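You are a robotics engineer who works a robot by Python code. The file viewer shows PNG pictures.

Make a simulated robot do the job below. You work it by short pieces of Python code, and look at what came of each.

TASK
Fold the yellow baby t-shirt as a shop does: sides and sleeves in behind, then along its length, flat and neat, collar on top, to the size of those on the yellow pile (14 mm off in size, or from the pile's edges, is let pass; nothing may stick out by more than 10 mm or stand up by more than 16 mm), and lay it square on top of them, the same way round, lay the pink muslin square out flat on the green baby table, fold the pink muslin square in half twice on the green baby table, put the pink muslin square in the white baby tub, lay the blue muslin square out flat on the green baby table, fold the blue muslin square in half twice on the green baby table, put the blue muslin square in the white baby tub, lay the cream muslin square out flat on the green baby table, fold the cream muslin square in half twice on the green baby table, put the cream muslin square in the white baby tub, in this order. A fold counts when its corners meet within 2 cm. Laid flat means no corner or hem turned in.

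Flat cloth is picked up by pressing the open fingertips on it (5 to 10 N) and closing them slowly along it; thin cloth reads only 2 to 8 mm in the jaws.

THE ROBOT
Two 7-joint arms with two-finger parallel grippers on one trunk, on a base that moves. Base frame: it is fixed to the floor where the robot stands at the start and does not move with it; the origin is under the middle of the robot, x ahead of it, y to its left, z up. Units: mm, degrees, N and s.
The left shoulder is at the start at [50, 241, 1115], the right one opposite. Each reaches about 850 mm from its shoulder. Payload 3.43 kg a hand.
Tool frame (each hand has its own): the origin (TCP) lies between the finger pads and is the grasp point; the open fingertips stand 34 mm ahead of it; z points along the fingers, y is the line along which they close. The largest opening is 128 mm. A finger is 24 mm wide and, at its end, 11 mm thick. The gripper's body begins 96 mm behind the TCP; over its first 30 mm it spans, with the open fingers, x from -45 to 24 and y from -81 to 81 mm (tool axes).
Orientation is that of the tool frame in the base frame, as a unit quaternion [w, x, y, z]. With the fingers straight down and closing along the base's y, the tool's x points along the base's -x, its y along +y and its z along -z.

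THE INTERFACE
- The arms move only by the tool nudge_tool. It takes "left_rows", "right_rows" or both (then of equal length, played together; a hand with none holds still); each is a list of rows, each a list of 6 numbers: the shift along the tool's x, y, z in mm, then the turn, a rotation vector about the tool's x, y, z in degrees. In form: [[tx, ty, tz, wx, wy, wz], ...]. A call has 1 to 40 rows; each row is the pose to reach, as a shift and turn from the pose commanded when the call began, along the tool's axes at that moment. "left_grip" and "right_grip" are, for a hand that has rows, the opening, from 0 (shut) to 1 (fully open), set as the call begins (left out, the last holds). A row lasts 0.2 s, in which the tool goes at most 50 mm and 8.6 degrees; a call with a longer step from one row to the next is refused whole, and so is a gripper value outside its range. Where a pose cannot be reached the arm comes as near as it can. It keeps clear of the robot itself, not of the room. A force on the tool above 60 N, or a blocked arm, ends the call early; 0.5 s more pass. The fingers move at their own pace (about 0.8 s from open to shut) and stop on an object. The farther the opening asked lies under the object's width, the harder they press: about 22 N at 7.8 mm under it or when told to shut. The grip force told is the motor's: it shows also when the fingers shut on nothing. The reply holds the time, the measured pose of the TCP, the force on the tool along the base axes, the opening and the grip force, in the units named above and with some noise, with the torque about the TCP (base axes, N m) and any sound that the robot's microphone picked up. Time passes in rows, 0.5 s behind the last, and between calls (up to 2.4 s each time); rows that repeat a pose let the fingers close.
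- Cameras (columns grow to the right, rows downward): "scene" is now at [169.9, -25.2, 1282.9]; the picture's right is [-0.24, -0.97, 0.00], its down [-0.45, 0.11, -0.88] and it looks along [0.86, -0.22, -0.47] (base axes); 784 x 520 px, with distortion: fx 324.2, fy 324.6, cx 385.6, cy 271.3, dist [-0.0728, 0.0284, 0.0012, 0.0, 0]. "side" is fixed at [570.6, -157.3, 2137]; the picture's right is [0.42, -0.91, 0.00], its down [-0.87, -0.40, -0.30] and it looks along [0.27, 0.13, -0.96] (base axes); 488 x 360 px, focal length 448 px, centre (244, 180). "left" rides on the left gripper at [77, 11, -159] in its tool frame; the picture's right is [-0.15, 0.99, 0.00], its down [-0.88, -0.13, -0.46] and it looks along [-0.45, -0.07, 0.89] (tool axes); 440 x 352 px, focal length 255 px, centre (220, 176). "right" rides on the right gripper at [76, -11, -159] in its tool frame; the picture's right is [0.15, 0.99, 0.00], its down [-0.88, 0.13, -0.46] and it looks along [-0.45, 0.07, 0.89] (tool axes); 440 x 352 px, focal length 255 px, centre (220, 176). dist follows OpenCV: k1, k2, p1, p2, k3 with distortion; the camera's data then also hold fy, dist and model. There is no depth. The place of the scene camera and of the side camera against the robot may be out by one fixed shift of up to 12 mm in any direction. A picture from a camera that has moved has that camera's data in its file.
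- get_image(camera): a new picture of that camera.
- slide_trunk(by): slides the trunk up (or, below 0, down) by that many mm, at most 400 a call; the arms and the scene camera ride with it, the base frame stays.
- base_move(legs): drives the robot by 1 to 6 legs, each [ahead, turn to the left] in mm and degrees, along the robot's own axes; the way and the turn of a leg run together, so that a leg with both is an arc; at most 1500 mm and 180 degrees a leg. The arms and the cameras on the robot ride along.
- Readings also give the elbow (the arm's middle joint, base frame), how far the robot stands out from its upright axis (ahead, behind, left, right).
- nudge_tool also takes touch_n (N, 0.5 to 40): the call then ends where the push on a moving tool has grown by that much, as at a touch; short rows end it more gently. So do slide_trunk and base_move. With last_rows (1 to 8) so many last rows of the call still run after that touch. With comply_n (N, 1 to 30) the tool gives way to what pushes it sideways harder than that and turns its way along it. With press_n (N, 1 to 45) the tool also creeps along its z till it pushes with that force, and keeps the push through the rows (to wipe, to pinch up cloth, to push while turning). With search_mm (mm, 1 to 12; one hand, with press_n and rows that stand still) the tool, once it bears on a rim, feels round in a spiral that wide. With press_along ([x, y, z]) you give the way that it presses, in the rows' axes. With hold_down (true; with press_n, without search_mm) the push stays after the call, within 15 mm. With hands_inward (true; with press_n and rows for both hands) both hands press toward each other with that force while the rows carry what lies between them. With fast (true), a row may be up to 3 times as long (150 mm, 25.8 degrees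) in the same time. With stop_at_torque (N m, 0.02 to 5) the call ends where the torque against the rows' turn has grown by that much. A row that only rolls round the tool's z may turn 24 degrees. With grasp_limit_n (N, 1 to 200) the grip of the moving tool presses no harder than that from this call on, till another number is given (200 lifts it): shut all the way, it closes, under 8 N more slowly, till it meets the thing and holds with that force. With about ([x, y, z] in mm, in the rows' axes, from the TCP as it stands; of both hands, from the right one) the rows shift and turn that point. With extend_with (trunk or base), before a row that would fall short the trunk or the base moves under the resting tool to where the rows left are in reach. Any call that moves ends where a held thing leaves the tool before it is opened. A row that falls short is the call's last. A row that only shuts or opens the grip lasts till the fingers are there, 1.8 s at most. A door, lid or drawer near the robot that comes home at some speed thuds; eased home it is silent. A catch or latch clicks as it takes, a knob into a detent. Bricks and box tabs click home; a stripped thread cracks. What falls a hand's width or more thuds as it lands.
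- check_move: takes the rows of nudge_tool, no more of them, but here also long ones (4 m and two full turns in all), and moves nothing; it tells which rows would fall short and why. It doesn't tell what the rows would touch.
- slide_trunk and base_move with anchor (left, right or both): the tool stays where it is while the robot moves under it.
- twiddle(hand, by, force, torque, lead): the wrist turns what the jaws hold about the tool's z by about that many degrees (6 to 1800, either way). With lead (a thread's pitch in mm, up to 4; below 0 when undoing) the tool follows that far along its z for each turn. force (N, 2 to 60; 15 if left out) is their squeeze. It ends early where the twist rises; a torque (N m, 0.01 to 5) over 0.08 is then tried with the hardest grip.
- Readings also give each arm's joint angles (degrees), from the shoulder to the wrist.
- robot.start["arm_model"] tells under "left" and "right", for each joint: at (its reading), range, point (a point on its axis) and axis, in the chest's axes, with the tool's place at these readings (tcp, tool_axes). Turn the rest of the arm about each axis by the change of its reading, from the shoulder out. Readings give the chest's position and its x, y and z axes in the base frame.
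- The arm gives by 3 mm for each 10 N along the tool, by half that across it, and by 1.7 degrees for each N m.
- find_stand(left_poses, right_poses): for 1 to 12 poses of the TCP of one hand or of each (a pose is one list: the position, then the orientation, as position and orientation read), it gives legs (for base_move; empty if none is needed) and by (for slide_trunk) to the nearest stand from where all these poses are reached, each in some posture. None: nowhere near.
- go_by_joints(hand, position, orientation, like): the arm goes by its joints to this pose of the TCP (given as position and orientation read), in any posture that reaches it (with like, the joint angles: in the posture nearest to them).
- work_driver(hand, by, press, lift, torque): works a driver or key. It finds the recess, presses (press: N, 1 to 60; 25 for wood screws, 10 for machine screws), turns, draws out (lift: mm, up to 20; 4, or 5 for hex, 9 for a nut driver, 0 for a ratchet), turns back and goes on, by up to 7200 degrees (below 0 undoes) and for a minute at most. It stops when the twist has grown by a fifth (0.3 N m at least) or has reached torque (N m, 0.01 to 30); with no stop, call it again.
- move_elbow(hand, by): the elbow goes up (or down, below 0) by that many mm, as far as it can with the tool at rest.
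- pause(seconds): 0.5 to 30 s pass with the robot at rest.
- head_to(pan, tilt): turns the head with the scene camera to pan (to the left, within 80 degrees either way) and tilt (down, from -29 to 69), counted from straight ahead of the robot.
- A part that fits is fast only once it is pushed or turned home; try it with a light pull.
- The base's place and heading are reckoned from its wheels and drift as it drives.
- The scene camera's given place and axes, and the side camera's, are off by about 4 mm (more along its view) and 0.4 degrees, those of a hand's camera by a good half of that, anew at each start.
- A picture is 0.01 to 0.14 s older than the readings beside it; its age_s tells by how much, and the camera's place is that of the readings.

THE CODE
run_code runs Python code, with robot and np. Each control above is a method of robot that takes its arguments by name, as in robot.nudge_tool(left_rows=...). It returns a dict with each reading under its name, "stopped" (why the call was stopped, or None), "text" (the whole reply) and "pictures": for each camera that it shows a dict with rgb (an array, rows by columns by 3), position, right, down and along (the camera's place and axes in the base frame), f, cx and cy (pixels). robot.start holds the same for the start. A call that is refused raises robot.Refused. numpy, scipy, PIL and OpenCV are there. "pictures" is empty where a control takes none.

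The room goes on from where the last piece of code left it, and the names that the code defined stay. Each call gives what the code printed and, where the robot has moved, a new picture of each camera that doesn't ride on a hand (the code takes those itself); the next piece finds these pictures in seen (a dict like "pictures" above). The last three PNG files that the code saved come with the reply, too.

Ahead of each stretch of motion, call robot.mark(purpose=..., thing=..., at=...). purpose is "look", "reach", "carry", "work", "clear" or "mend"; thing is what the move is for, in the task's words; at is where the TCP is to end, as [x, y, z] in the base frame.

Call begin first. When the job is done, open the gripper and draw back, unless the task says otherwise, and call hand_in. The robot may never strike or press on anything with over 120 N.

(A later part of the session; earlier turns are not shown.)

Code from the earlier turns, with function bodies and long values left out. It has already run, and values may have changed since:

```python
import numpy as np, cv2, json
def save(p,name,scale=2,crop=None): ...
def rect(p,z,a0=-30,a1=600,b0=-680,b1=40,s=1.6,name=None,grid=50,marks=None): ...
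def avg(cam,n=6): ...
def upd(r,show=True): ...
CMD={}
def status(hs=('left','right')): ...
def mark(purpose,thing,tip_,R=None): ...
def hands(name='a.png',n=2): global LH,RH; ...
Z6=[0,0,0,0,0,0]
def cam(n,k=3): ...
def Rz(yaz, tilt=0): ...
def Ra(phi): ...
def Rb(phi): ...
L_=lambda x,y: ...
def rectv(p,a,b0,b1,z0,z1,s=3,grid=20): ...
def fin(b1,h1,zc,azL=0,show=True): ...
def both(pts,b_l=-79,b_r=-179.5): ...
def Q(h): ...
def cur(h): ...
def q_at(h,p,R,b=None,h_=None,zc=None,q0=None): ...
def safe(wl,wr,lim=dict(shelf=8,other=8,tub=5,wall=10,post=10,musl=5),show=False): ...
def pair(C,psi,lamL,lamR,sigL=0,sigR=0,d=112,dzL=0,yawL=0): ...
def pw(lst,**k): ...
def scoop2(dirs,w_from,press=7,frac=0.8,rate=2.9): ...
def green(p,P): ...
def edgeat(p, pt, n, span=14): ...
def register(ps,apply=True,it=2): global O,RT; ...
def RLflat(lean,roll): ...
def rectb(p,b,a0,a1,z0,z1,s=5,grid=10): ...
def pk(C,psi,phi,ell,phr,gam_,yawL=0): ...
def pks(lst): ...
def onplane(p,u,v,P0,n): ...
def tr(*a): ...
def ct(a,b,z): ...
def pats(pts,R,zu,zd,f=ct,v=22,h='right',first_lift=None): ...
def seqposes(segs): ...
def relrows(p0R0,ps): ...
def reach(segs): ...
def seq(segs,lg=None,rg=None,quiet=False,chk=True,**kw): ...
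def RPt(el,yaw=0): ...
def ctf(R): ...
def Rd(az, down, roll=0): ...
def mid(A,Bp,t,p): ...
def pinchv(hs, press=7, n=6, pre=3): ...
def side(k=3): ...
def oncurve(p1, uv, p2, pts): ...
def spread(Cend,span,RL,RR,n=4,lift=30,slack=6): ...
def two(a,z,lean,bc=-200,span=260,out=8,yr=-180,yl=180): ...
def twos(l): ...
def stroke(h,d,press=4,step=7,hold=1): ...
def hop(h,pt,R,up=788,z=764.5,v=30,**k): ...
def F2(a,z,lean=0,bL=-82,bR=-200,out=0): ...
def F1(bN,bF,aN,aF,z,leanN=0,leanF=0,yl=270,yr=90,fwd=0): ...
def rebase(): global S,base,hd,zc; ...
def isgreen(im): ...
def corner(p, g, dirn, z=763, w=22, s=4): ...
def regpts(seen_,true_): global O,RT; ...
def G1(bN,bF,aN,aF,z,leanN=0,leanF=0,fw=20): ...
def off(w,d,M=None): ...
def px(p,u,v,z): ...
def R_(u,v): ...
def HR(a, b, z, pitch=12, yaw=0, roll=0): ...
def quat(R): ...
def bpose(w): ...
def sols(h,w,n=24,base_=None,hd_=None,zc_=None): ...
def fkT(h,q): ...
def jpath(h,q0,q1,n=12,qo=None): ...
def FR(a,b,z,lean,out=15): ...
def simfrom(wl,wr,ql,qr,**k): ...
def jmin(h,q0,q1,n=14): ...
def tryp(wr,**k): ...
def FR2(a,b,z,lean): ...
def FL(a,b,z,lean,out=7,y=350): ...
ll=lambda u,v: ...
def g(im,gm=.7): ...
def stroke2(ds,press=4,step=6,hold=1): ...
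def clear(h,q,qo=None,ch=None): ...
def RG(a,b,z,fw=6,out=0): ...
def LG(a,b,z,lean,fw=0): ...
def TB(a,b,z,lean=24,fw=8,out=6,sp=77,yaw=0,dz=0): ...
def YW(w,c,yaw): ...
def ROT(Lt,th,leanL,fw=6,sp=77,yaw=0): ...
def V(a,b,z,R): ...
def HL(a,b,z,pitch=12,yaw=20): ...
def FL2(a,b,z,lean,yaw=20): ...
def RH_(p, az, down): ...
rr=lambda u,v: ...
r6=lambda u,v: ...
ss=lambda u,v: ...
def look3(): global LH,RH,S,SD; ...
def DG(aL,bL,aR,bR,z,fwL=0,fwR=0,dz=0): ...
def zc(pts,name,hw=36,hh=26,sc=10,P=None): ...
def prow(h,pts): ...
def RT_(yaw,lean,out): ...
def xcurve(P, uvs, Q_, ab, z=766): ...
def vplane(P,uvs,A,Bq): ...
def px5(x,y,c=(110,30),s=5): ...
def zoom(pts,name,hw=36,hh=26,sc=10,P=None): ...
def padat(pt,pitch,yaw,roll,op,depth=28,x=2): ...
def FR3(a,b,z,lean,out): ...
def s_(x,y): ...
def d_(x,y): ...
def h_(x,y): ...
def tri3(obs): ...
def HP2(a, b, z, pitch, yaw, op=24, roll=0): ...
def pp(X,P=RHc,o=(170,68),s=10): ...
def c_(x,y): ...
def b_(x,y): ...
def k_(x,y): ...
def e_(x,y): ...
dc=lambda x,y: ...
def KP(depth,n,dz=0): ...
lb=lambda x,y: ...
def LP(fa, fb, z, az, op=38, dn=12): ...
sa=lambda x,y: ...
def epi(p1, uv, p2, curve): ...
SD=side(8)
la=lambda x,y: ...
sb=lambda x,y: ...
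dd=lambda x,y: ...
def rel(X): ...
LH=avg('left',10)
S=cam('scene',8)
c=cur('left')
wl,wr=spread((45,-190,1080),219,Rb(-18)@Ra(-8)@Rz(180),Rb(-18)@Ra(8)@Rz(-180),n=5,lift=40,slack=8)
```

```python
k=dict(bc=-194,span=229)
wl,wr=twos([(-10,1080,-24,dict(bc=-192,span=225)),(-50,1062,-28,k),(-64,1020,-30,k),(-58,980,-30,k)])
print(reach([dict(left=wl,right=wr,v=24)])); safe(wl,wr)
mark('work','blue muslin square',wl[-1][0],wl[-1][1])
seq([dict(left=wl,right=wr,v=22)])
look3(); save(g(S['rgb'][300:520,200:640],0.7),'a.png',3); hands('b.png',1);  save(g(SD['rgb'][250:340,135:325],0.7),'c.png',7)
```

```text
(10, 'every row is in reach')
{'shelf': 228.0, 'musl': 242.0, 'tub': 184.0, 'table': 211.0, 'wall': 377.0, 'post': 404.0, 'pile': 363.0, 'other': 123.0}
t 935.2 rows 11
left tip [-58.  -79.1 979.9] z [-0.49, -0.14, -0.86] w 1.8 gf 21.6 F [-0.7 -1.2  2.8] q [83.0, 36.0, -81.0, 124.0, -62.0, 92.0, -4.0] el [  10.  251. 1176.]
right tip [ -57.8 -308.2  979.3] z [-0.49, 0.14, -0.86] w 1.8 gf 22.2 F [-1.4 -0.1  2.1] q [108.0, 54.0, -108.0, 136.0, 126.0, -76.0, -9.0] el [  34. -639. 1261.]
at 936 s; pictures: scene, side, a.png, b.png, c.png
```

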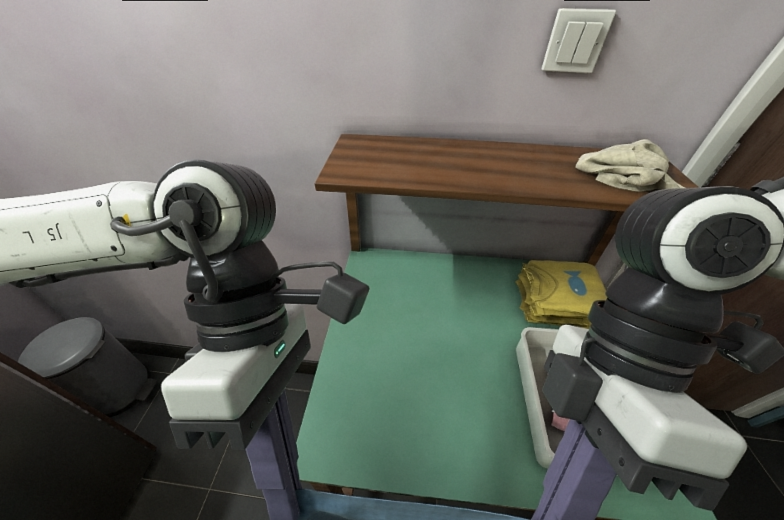

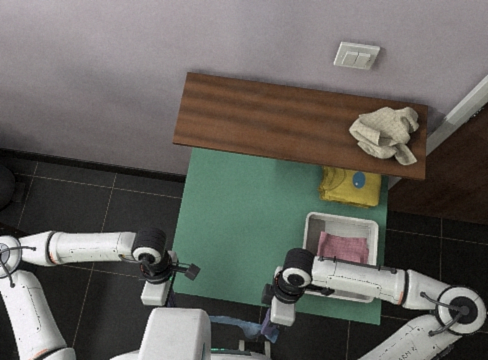

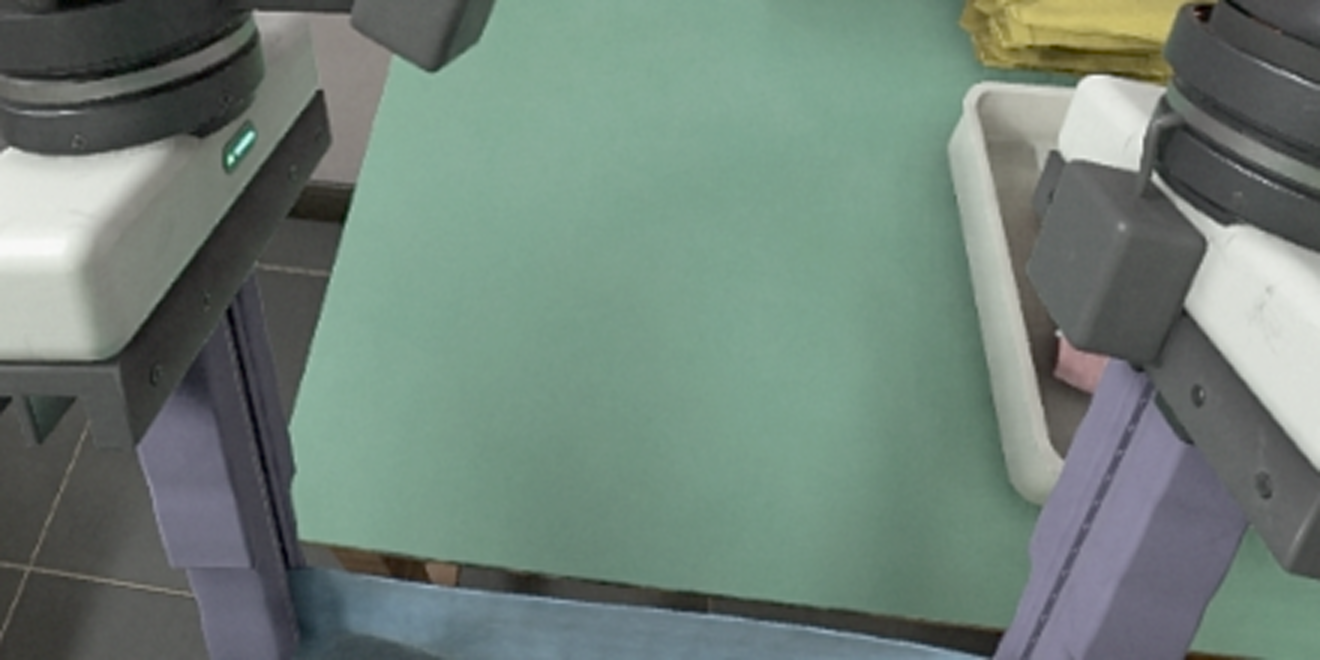

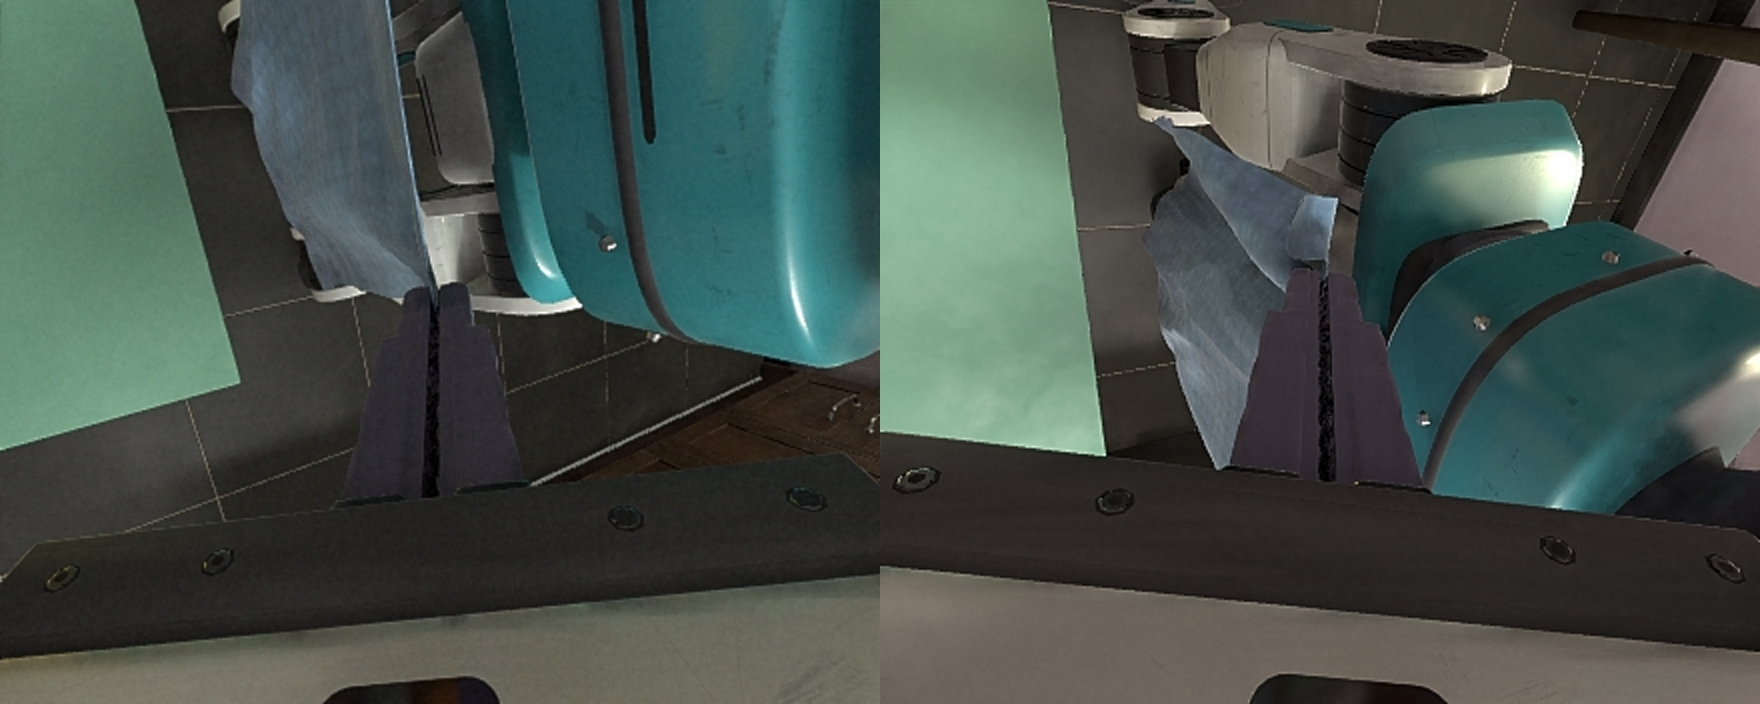

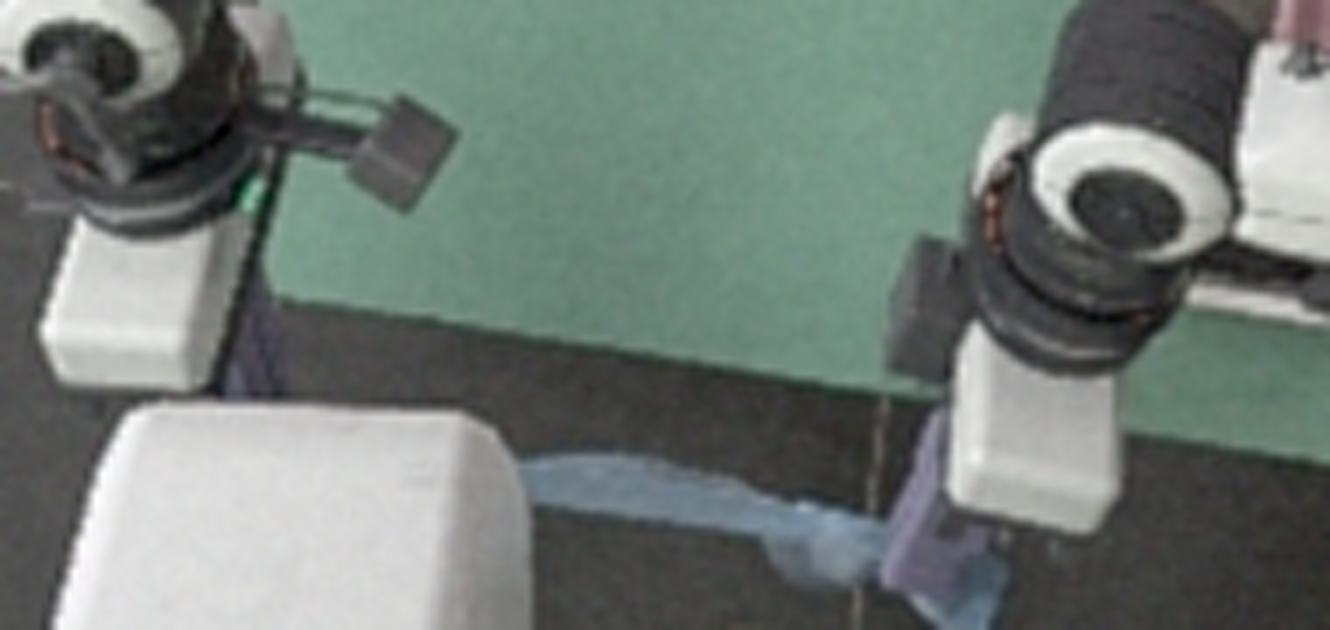

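```python
k=dict(bc=-194,span=228)
wl,wr=twos([(20,935,-26,k),(120,865,-18,k),(210,812,-8,k),(262,792,-2,k)])
print(reach([dict(left=wl,right=wr,v=24)])); safe(wl,wr)
mark('work','blue muslin square',wl[-1][0],wl[-1][1])
seq([dict(left=wl,right=wr,v=22)])
look3(); save(g(S['rgb'][250:520,270:580],0.8),'a.png',4); hands('b.png',1)
```

```text
(17, 'every row is in reach')
{'shelf': 29.0, 'musl': 64.0, 'tub': 72.0, 'table': 28.0, 'wall': 220.0, 'post': 195.0, 'pile': 114.0, 'other': 131.0}
t 942.4 rows 19
left tip [261.9 -79.7 791.4] z [-0.04, -0.14, -0.99] w 1.8 gf 21.8 F [-0.5 -0.6  2.5] q [73.0, 16.0, -90.0, 66.0, -96.0, 75.0, -46.0] el [  51.  152. 1120.]
right tip [ 262.6 -308.1  791.9] z [-0.04, 0.14, -0.99] w 1.8 gf 21.5 F [-1.4 -0.2  0.3] q [88.0, 35.0, -115.0, 84.0, 99.0, -59.0, -39.0] el [ 100. -555. 1189.]
at 943 s; pictures: scene, side, a.png, b.png
```

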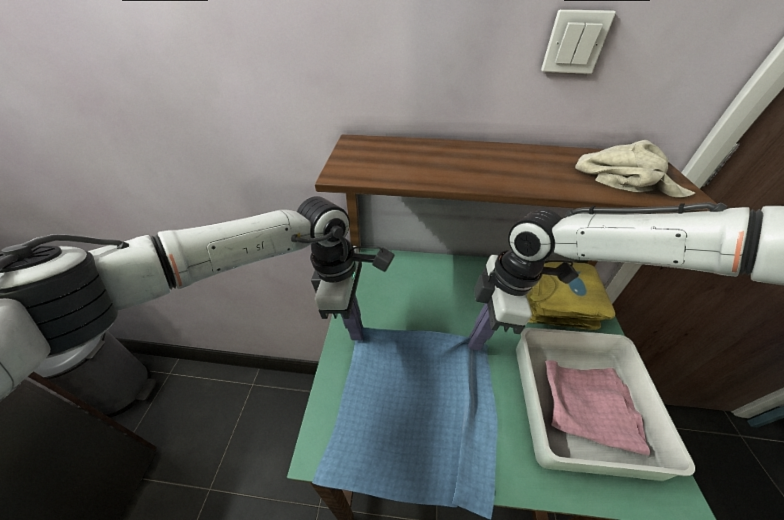

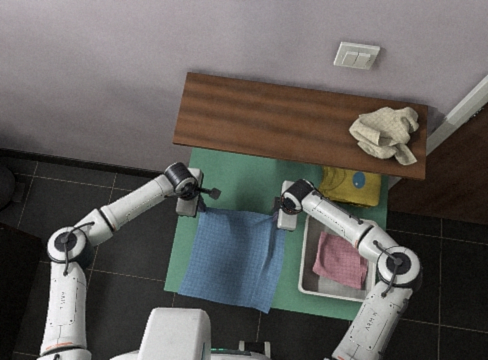

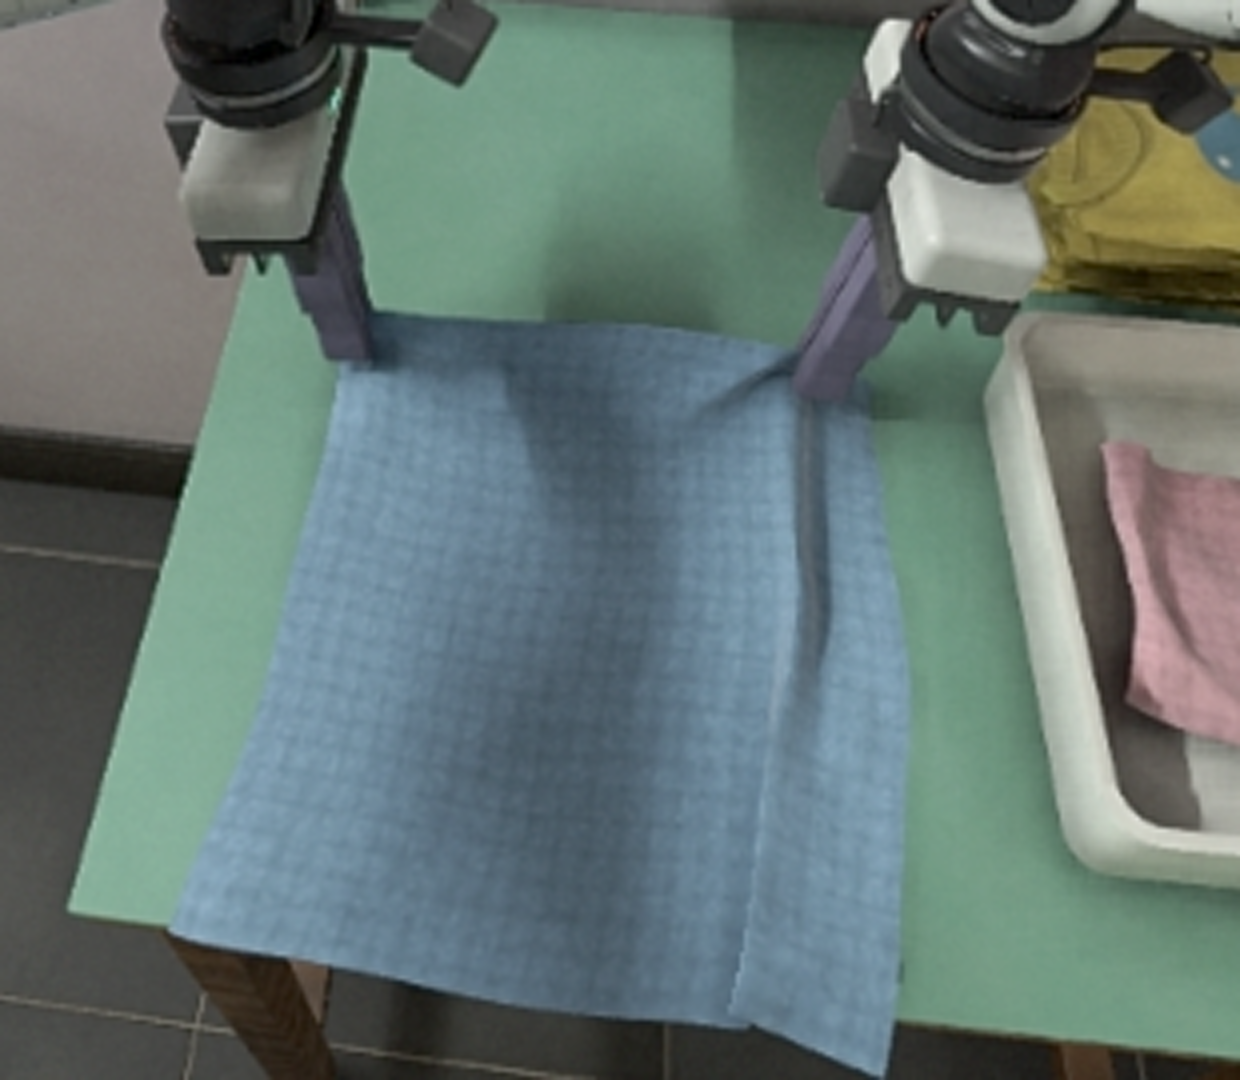

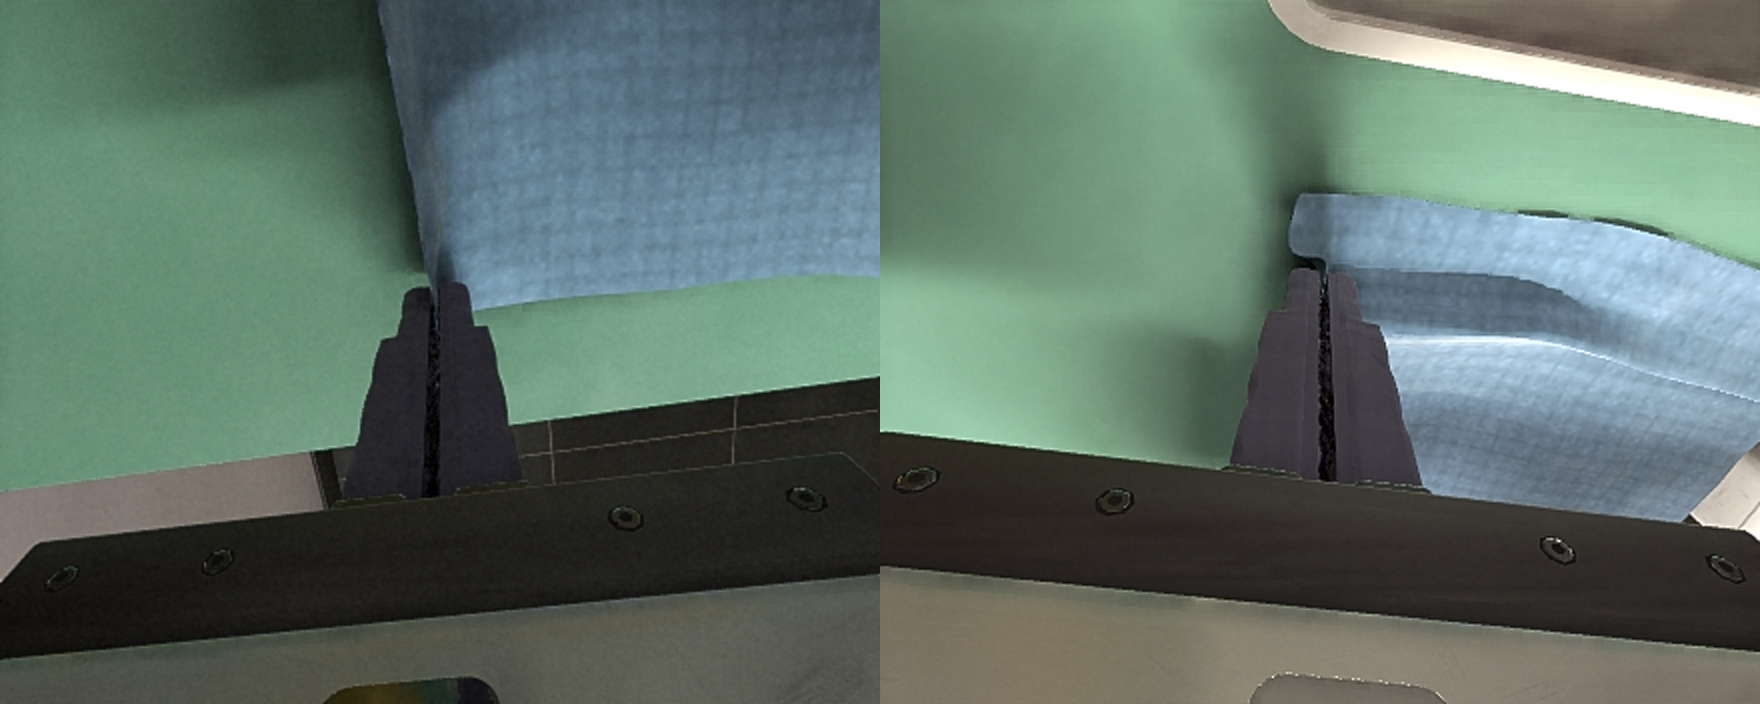

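```python
S=cam('scene',6); RH=avg('right',6)
rect(S,763,-40,340,-400,-20,2.6,name='a.png',grid=50)
save(g(RH['rgb'][80:200,185:330],0.7),'b.png',8); save(g(S['rgb'][315:375,450:510],0.7),'c.png',14)
```

```text
at 943 s; pictures: a.png, b.png, c.png
```

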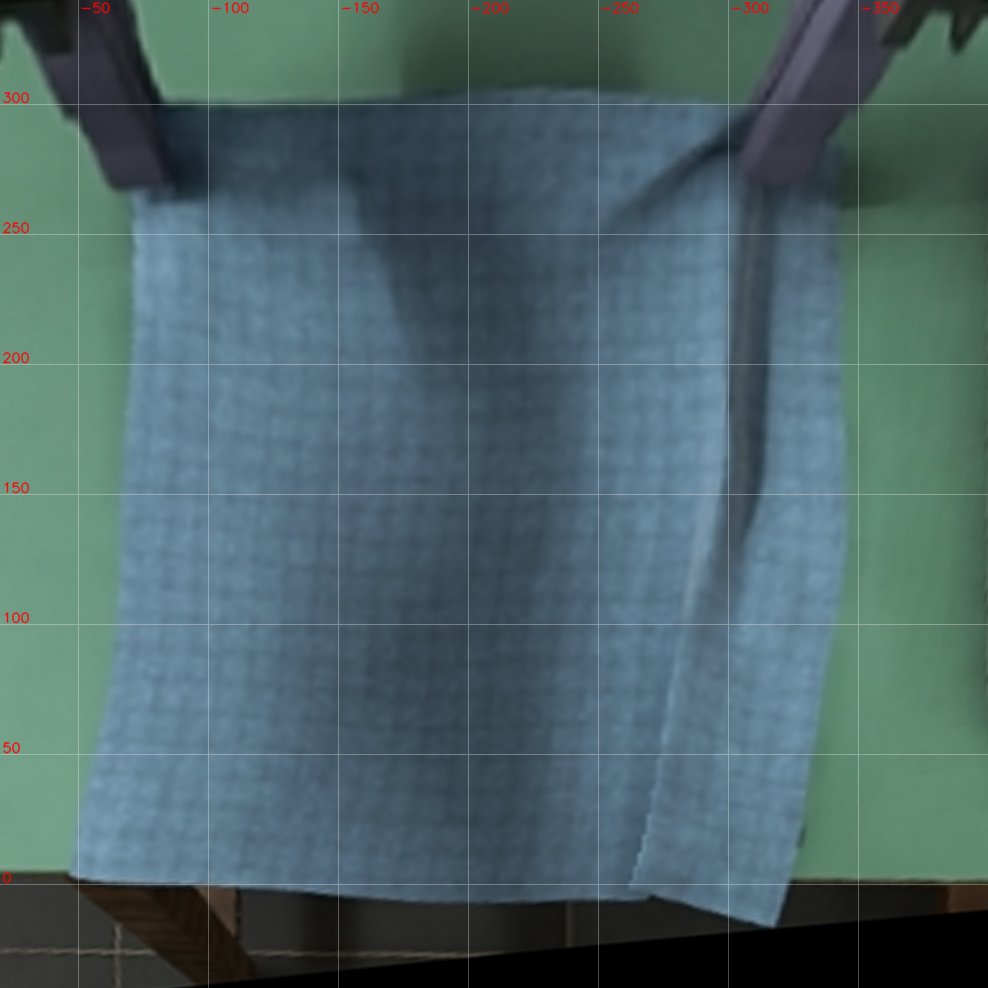

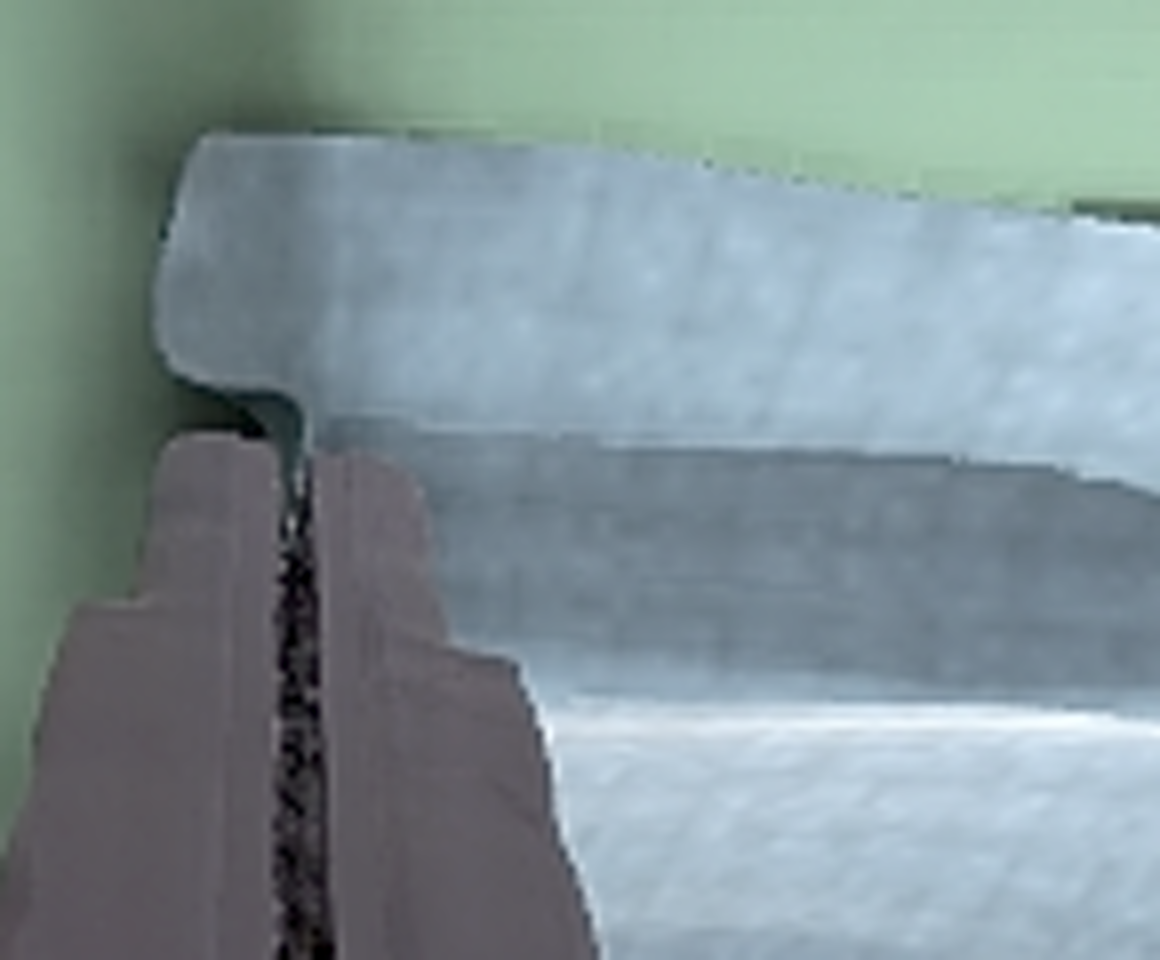

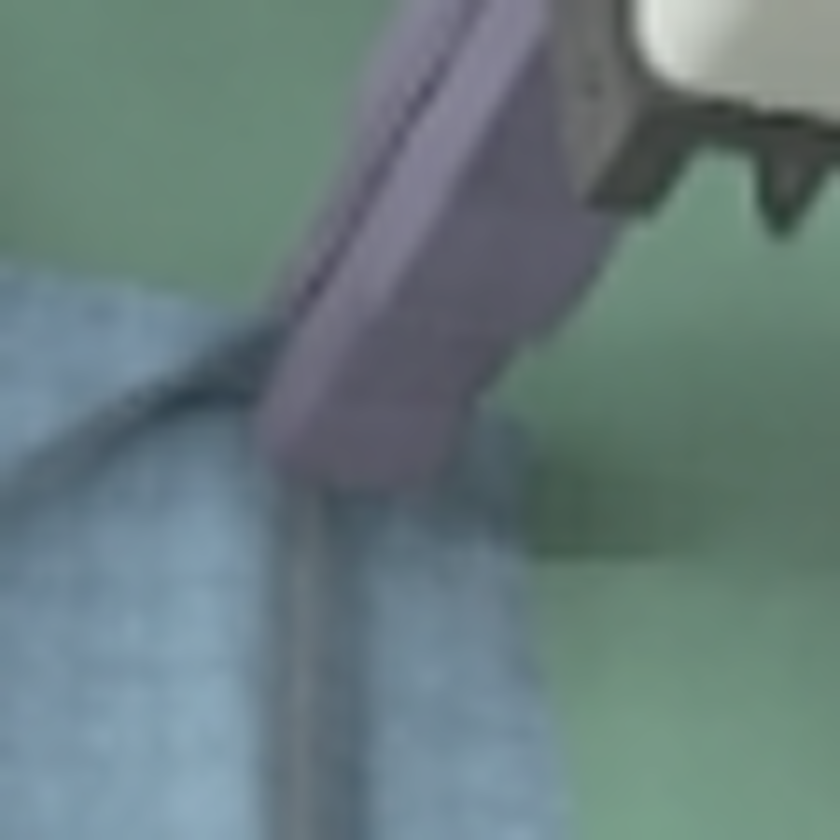

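```python
k=dict(bc=-197,span=227)
wl,wr=twos([(284,791,2,k),(298,788,5,k),(301,778,5,k),(302,770,5,k)])
print(reach([dict(left=wl,right=wr,v=14)])); safe(wl,wr)
mark('work','blue muslin square',wl[-1][0],wl[-1][1])
seq([dict(left=wl,right=wr,v=12)])
S=cam('scene',4); hands('b.png',2); rect(S,763,-20,360,-400,-20,2.6,name='a.png',grid=50)
```

```text
(6, 'every row is in reach')
{'shelf': 22.0, 'musl': 60.0, 'tub': 70.0, 'table': 5.0, 'wall': 197.0, 'post': 172.0, 'pile': 101.0, 'other': 130.0}
t 944.3 rows 7
left tip [301.7 -83.  770.2] z [0.08, -0.14, -0.99] w 1.8 gf 22.1 F [-0.5 -0.   2. ] q [72.0, 13.0, -91.0, 60.0, -100.0, 68.0, -48.0] el [  53.  139. 1110.]
right tip [ 301.8 -310.4  770.3] z [0.09, 0.14, -0.99] w 1.8 gf 22.1 F [-0.4 -0.2 -0.7] q [86.0, 33.0, -117.0, 80.0, 93.0, -52.0, -38.0] el [ 103. -546. 1180.]
at 944 s; pictures: scene, side, b.png, a.png
```

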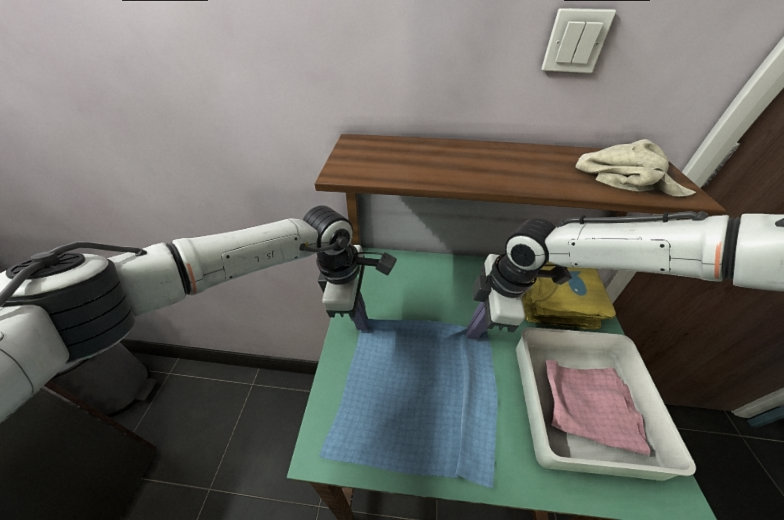

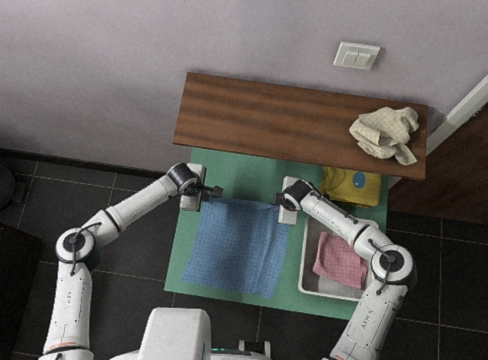

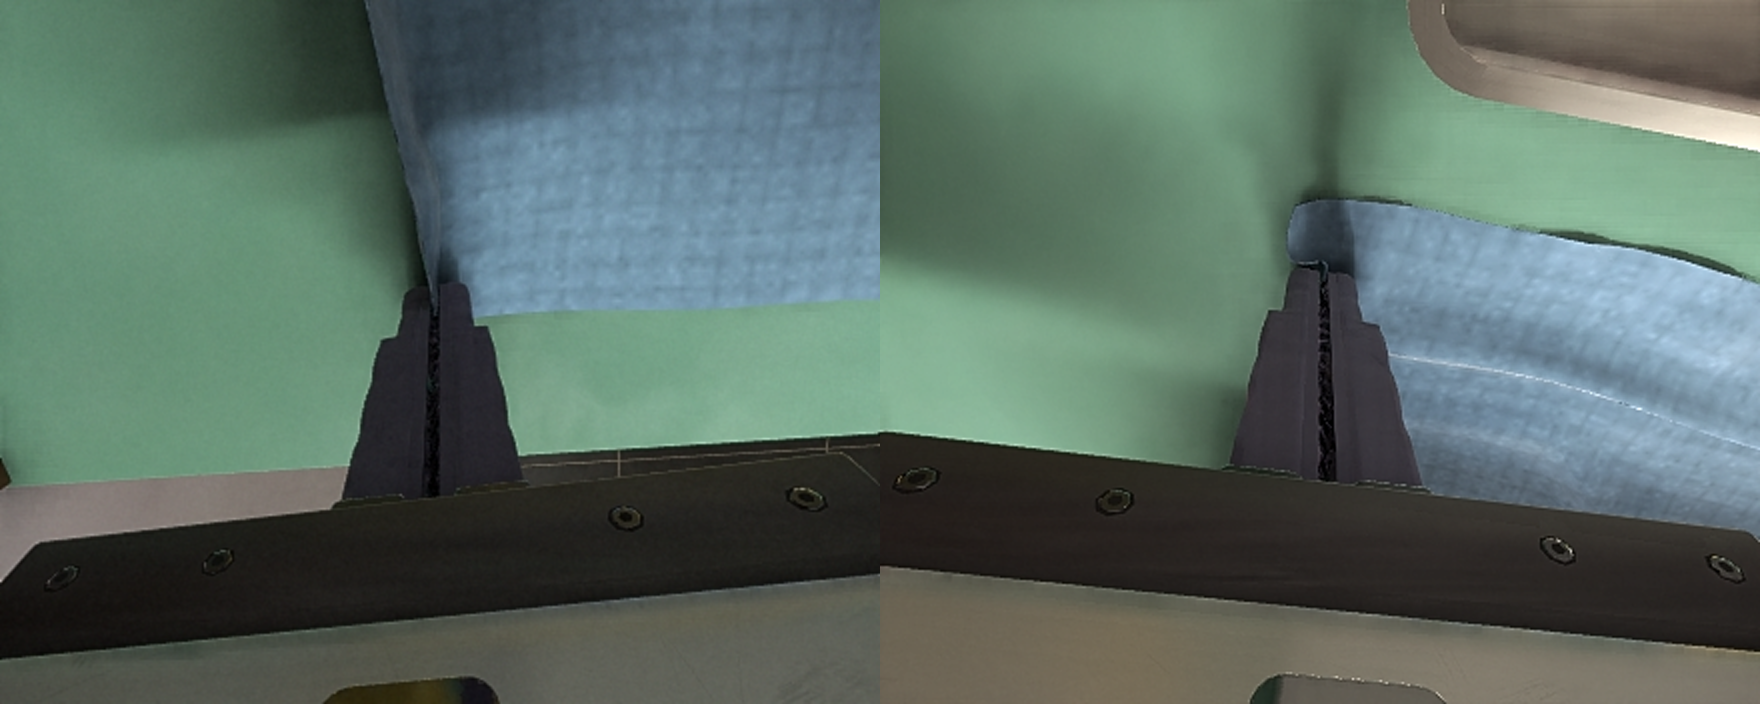

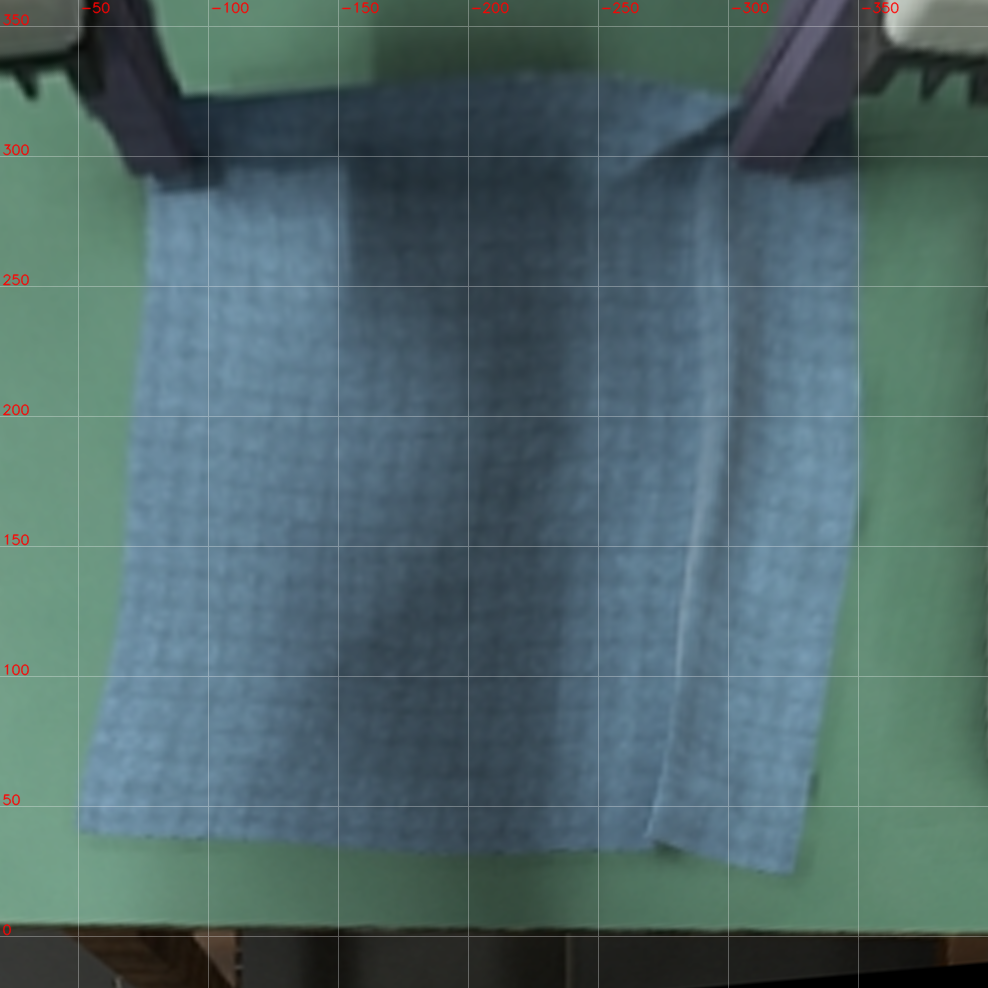

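```python
wr=[FR3(304,-310.5,768.5,5,8),FR3(318,-313,767.5,8,8),FR3(329,-318,775,10,8),FR3(322,-335,800,10,6)]
print(reach([dict(right=wr,v=12)])); safe(None,wr,lim=dict(shelf=8,other=8,tub=5))
mark('clear','blue muslin square',wr[-1][0],wr[-1][1])
seq([dict(right=wr[:1],v=2,hold=1),dict(right=wr[1:],v=10)],rg=15)
S=cam('scene',4); RH=avg('right',4); save(g(RH['rgb'],0.7),'b.png',3); rect(S,763,-20,360,-400,-20,2.6,name='a.png',grid=50)
```

```text
(8, 'every row is in reach')
{'shelf': 18.0, 'musl': 57.0, 'tub': 47.0, 'table': 1.0, 'wall': 182.0, 'post': 172.0, 'pile': 81.0, 'other': 130.0}
t 947.8 rows 13
right tip [ 322.1 -335.1  800.1] z [0.18, 0.11, -0.98] w 14.8 gf 0.0 F [-0.  -0.1 -0.7] q [90.0, 36.0, -117.0, 84.0, 88.0, -52.0, -35.0] el [  96. -563. 1202.]
at 948 s; pictures: scene, side, b.png, a.png
```

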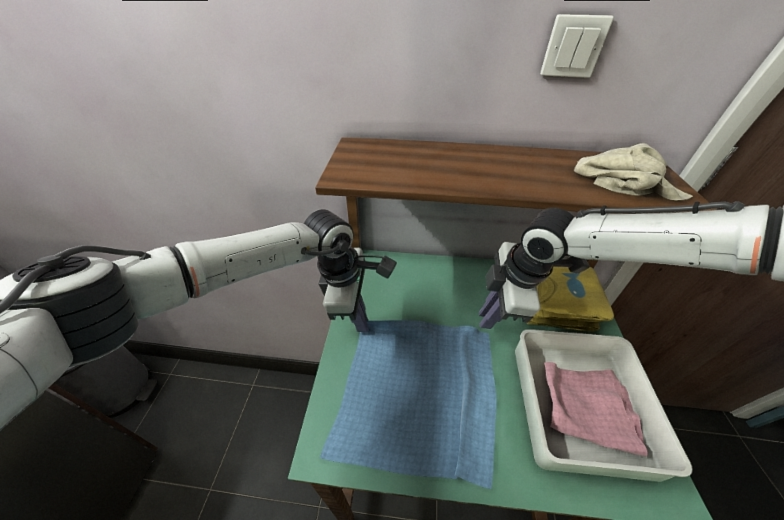

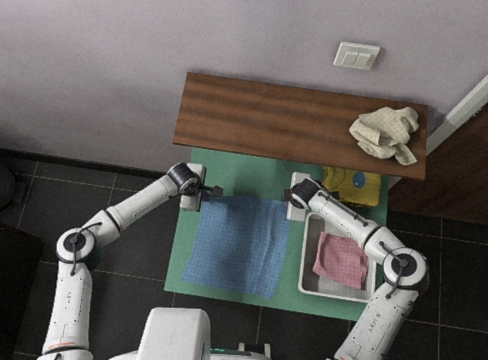

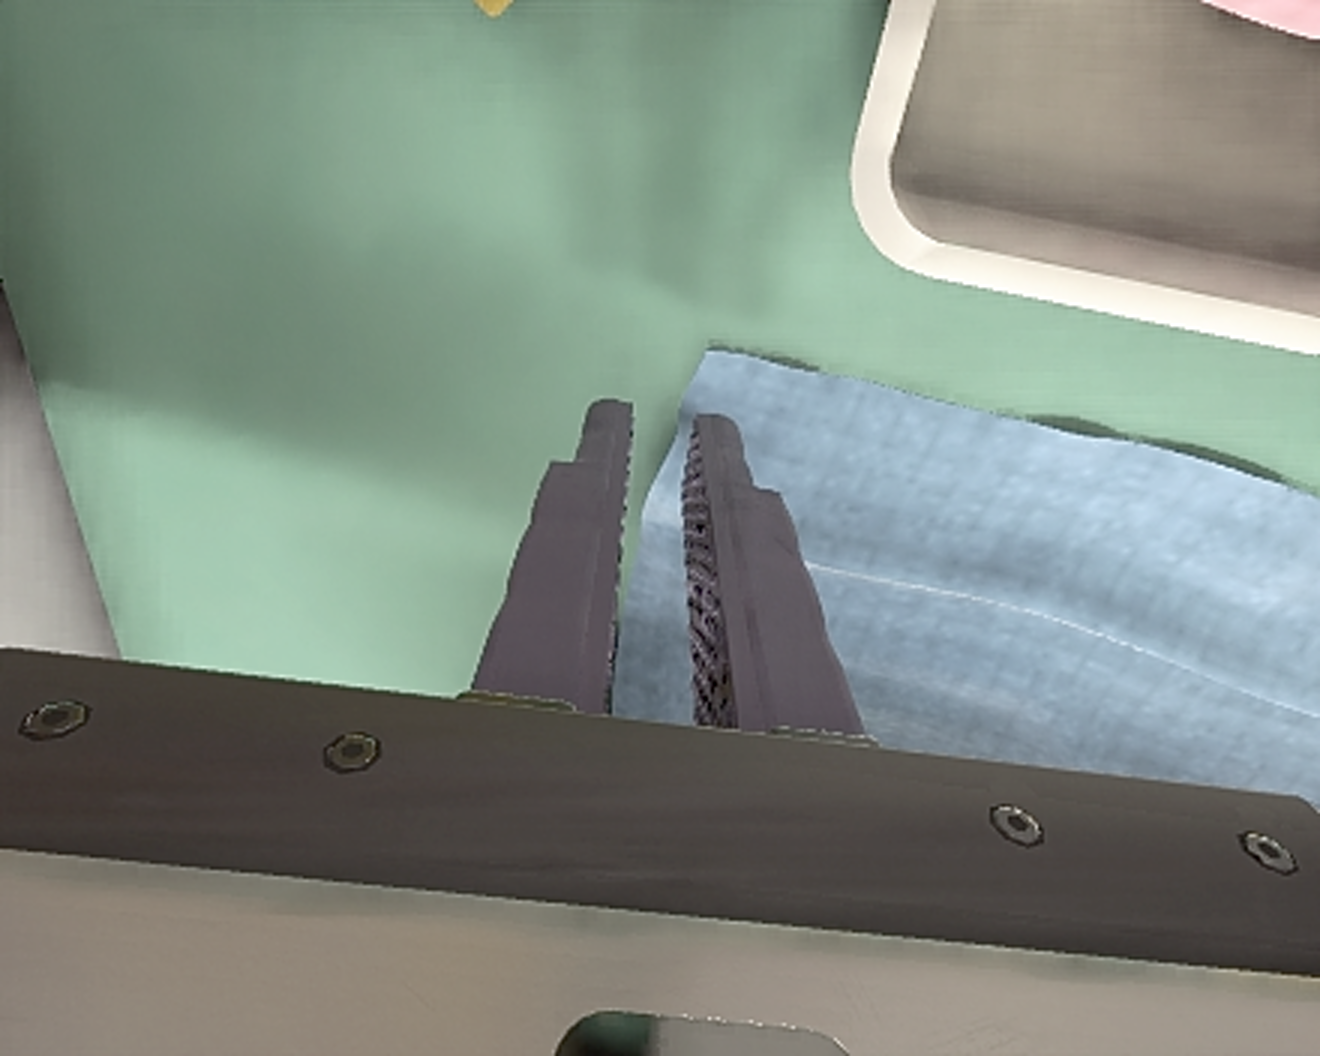

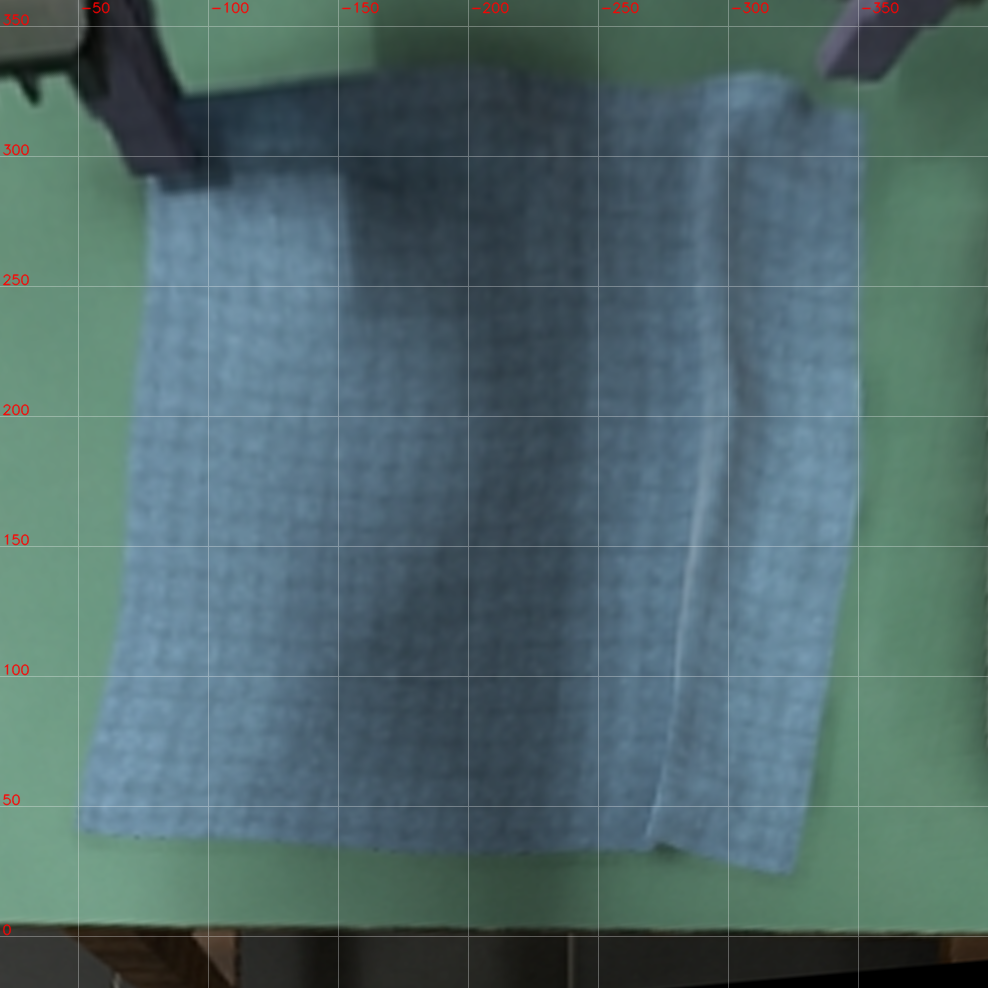

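```python
wr=[FR3(308,-337,782,7,3),FR3(302,-337,766,6,2)]
safe(None,wr,lim=dict(shelf=8,other=8,tub=5))
mark('work','blue muslin square',wr[-1][0],wr[-1][1])
seq([dict(right=wr,v=11)],rg=0,quiet=True)
r=upd(robot.nudge_tool(right_rows=[Z6]*3,press_n=5,hold_down=True)); CMD['right']=None; status(['right'])
c=cur('left'); wl=[(c[0]+np.array([1,20,-0.5]),c[1])]
seq([dict(left=wl,v=7)])
S=cam('scene',4); rect(S,763,-20,360,-400,-20,2.6,name='a.png',grid=50); status(['right'])
```

```text
{'shelf': 22.0, 'musl': 61.0, 'tub': 43.0, 'table': 1.0, 'wall': 190.0, 'post': 172.0, 'pile': 80.0, 'other': 137.0}
right tip [ 302.2 -337.4  762.4] z [0.1, 0.03, -0.99] w 0.0 gf 17.1 F [-3.1 -1.1  4.4] q [86.0, 32.0, -118.0, 79.0, 88.0, -54.0, -34.0] el [ 104. -542. 1183.]
['right_still pressing with: 5']
t 951.7 rows 5
left tip [302.5 -63.9 770.4] z [0.08, -0.14, -0.99] w 1.8 gf 22.1 F [-0.6 -1.   1.3] q [71.0, 15.0, -91.0, 60.0, -100.0, 67.0, -50.0] el [  49.  150. 1114.]
right tip [ 302.  -337.3  762.4] z [0.1, 0.03, -0.99] w 0.0 gf 17.7 F [-2.  -1.3  4.1] q [86.0, 32.0, -118.0, 79.0, 88.0, -54.0, -34.0] el [ 104. -542. 1183.]
at 952 s; pictures: scene, side, a.png
```

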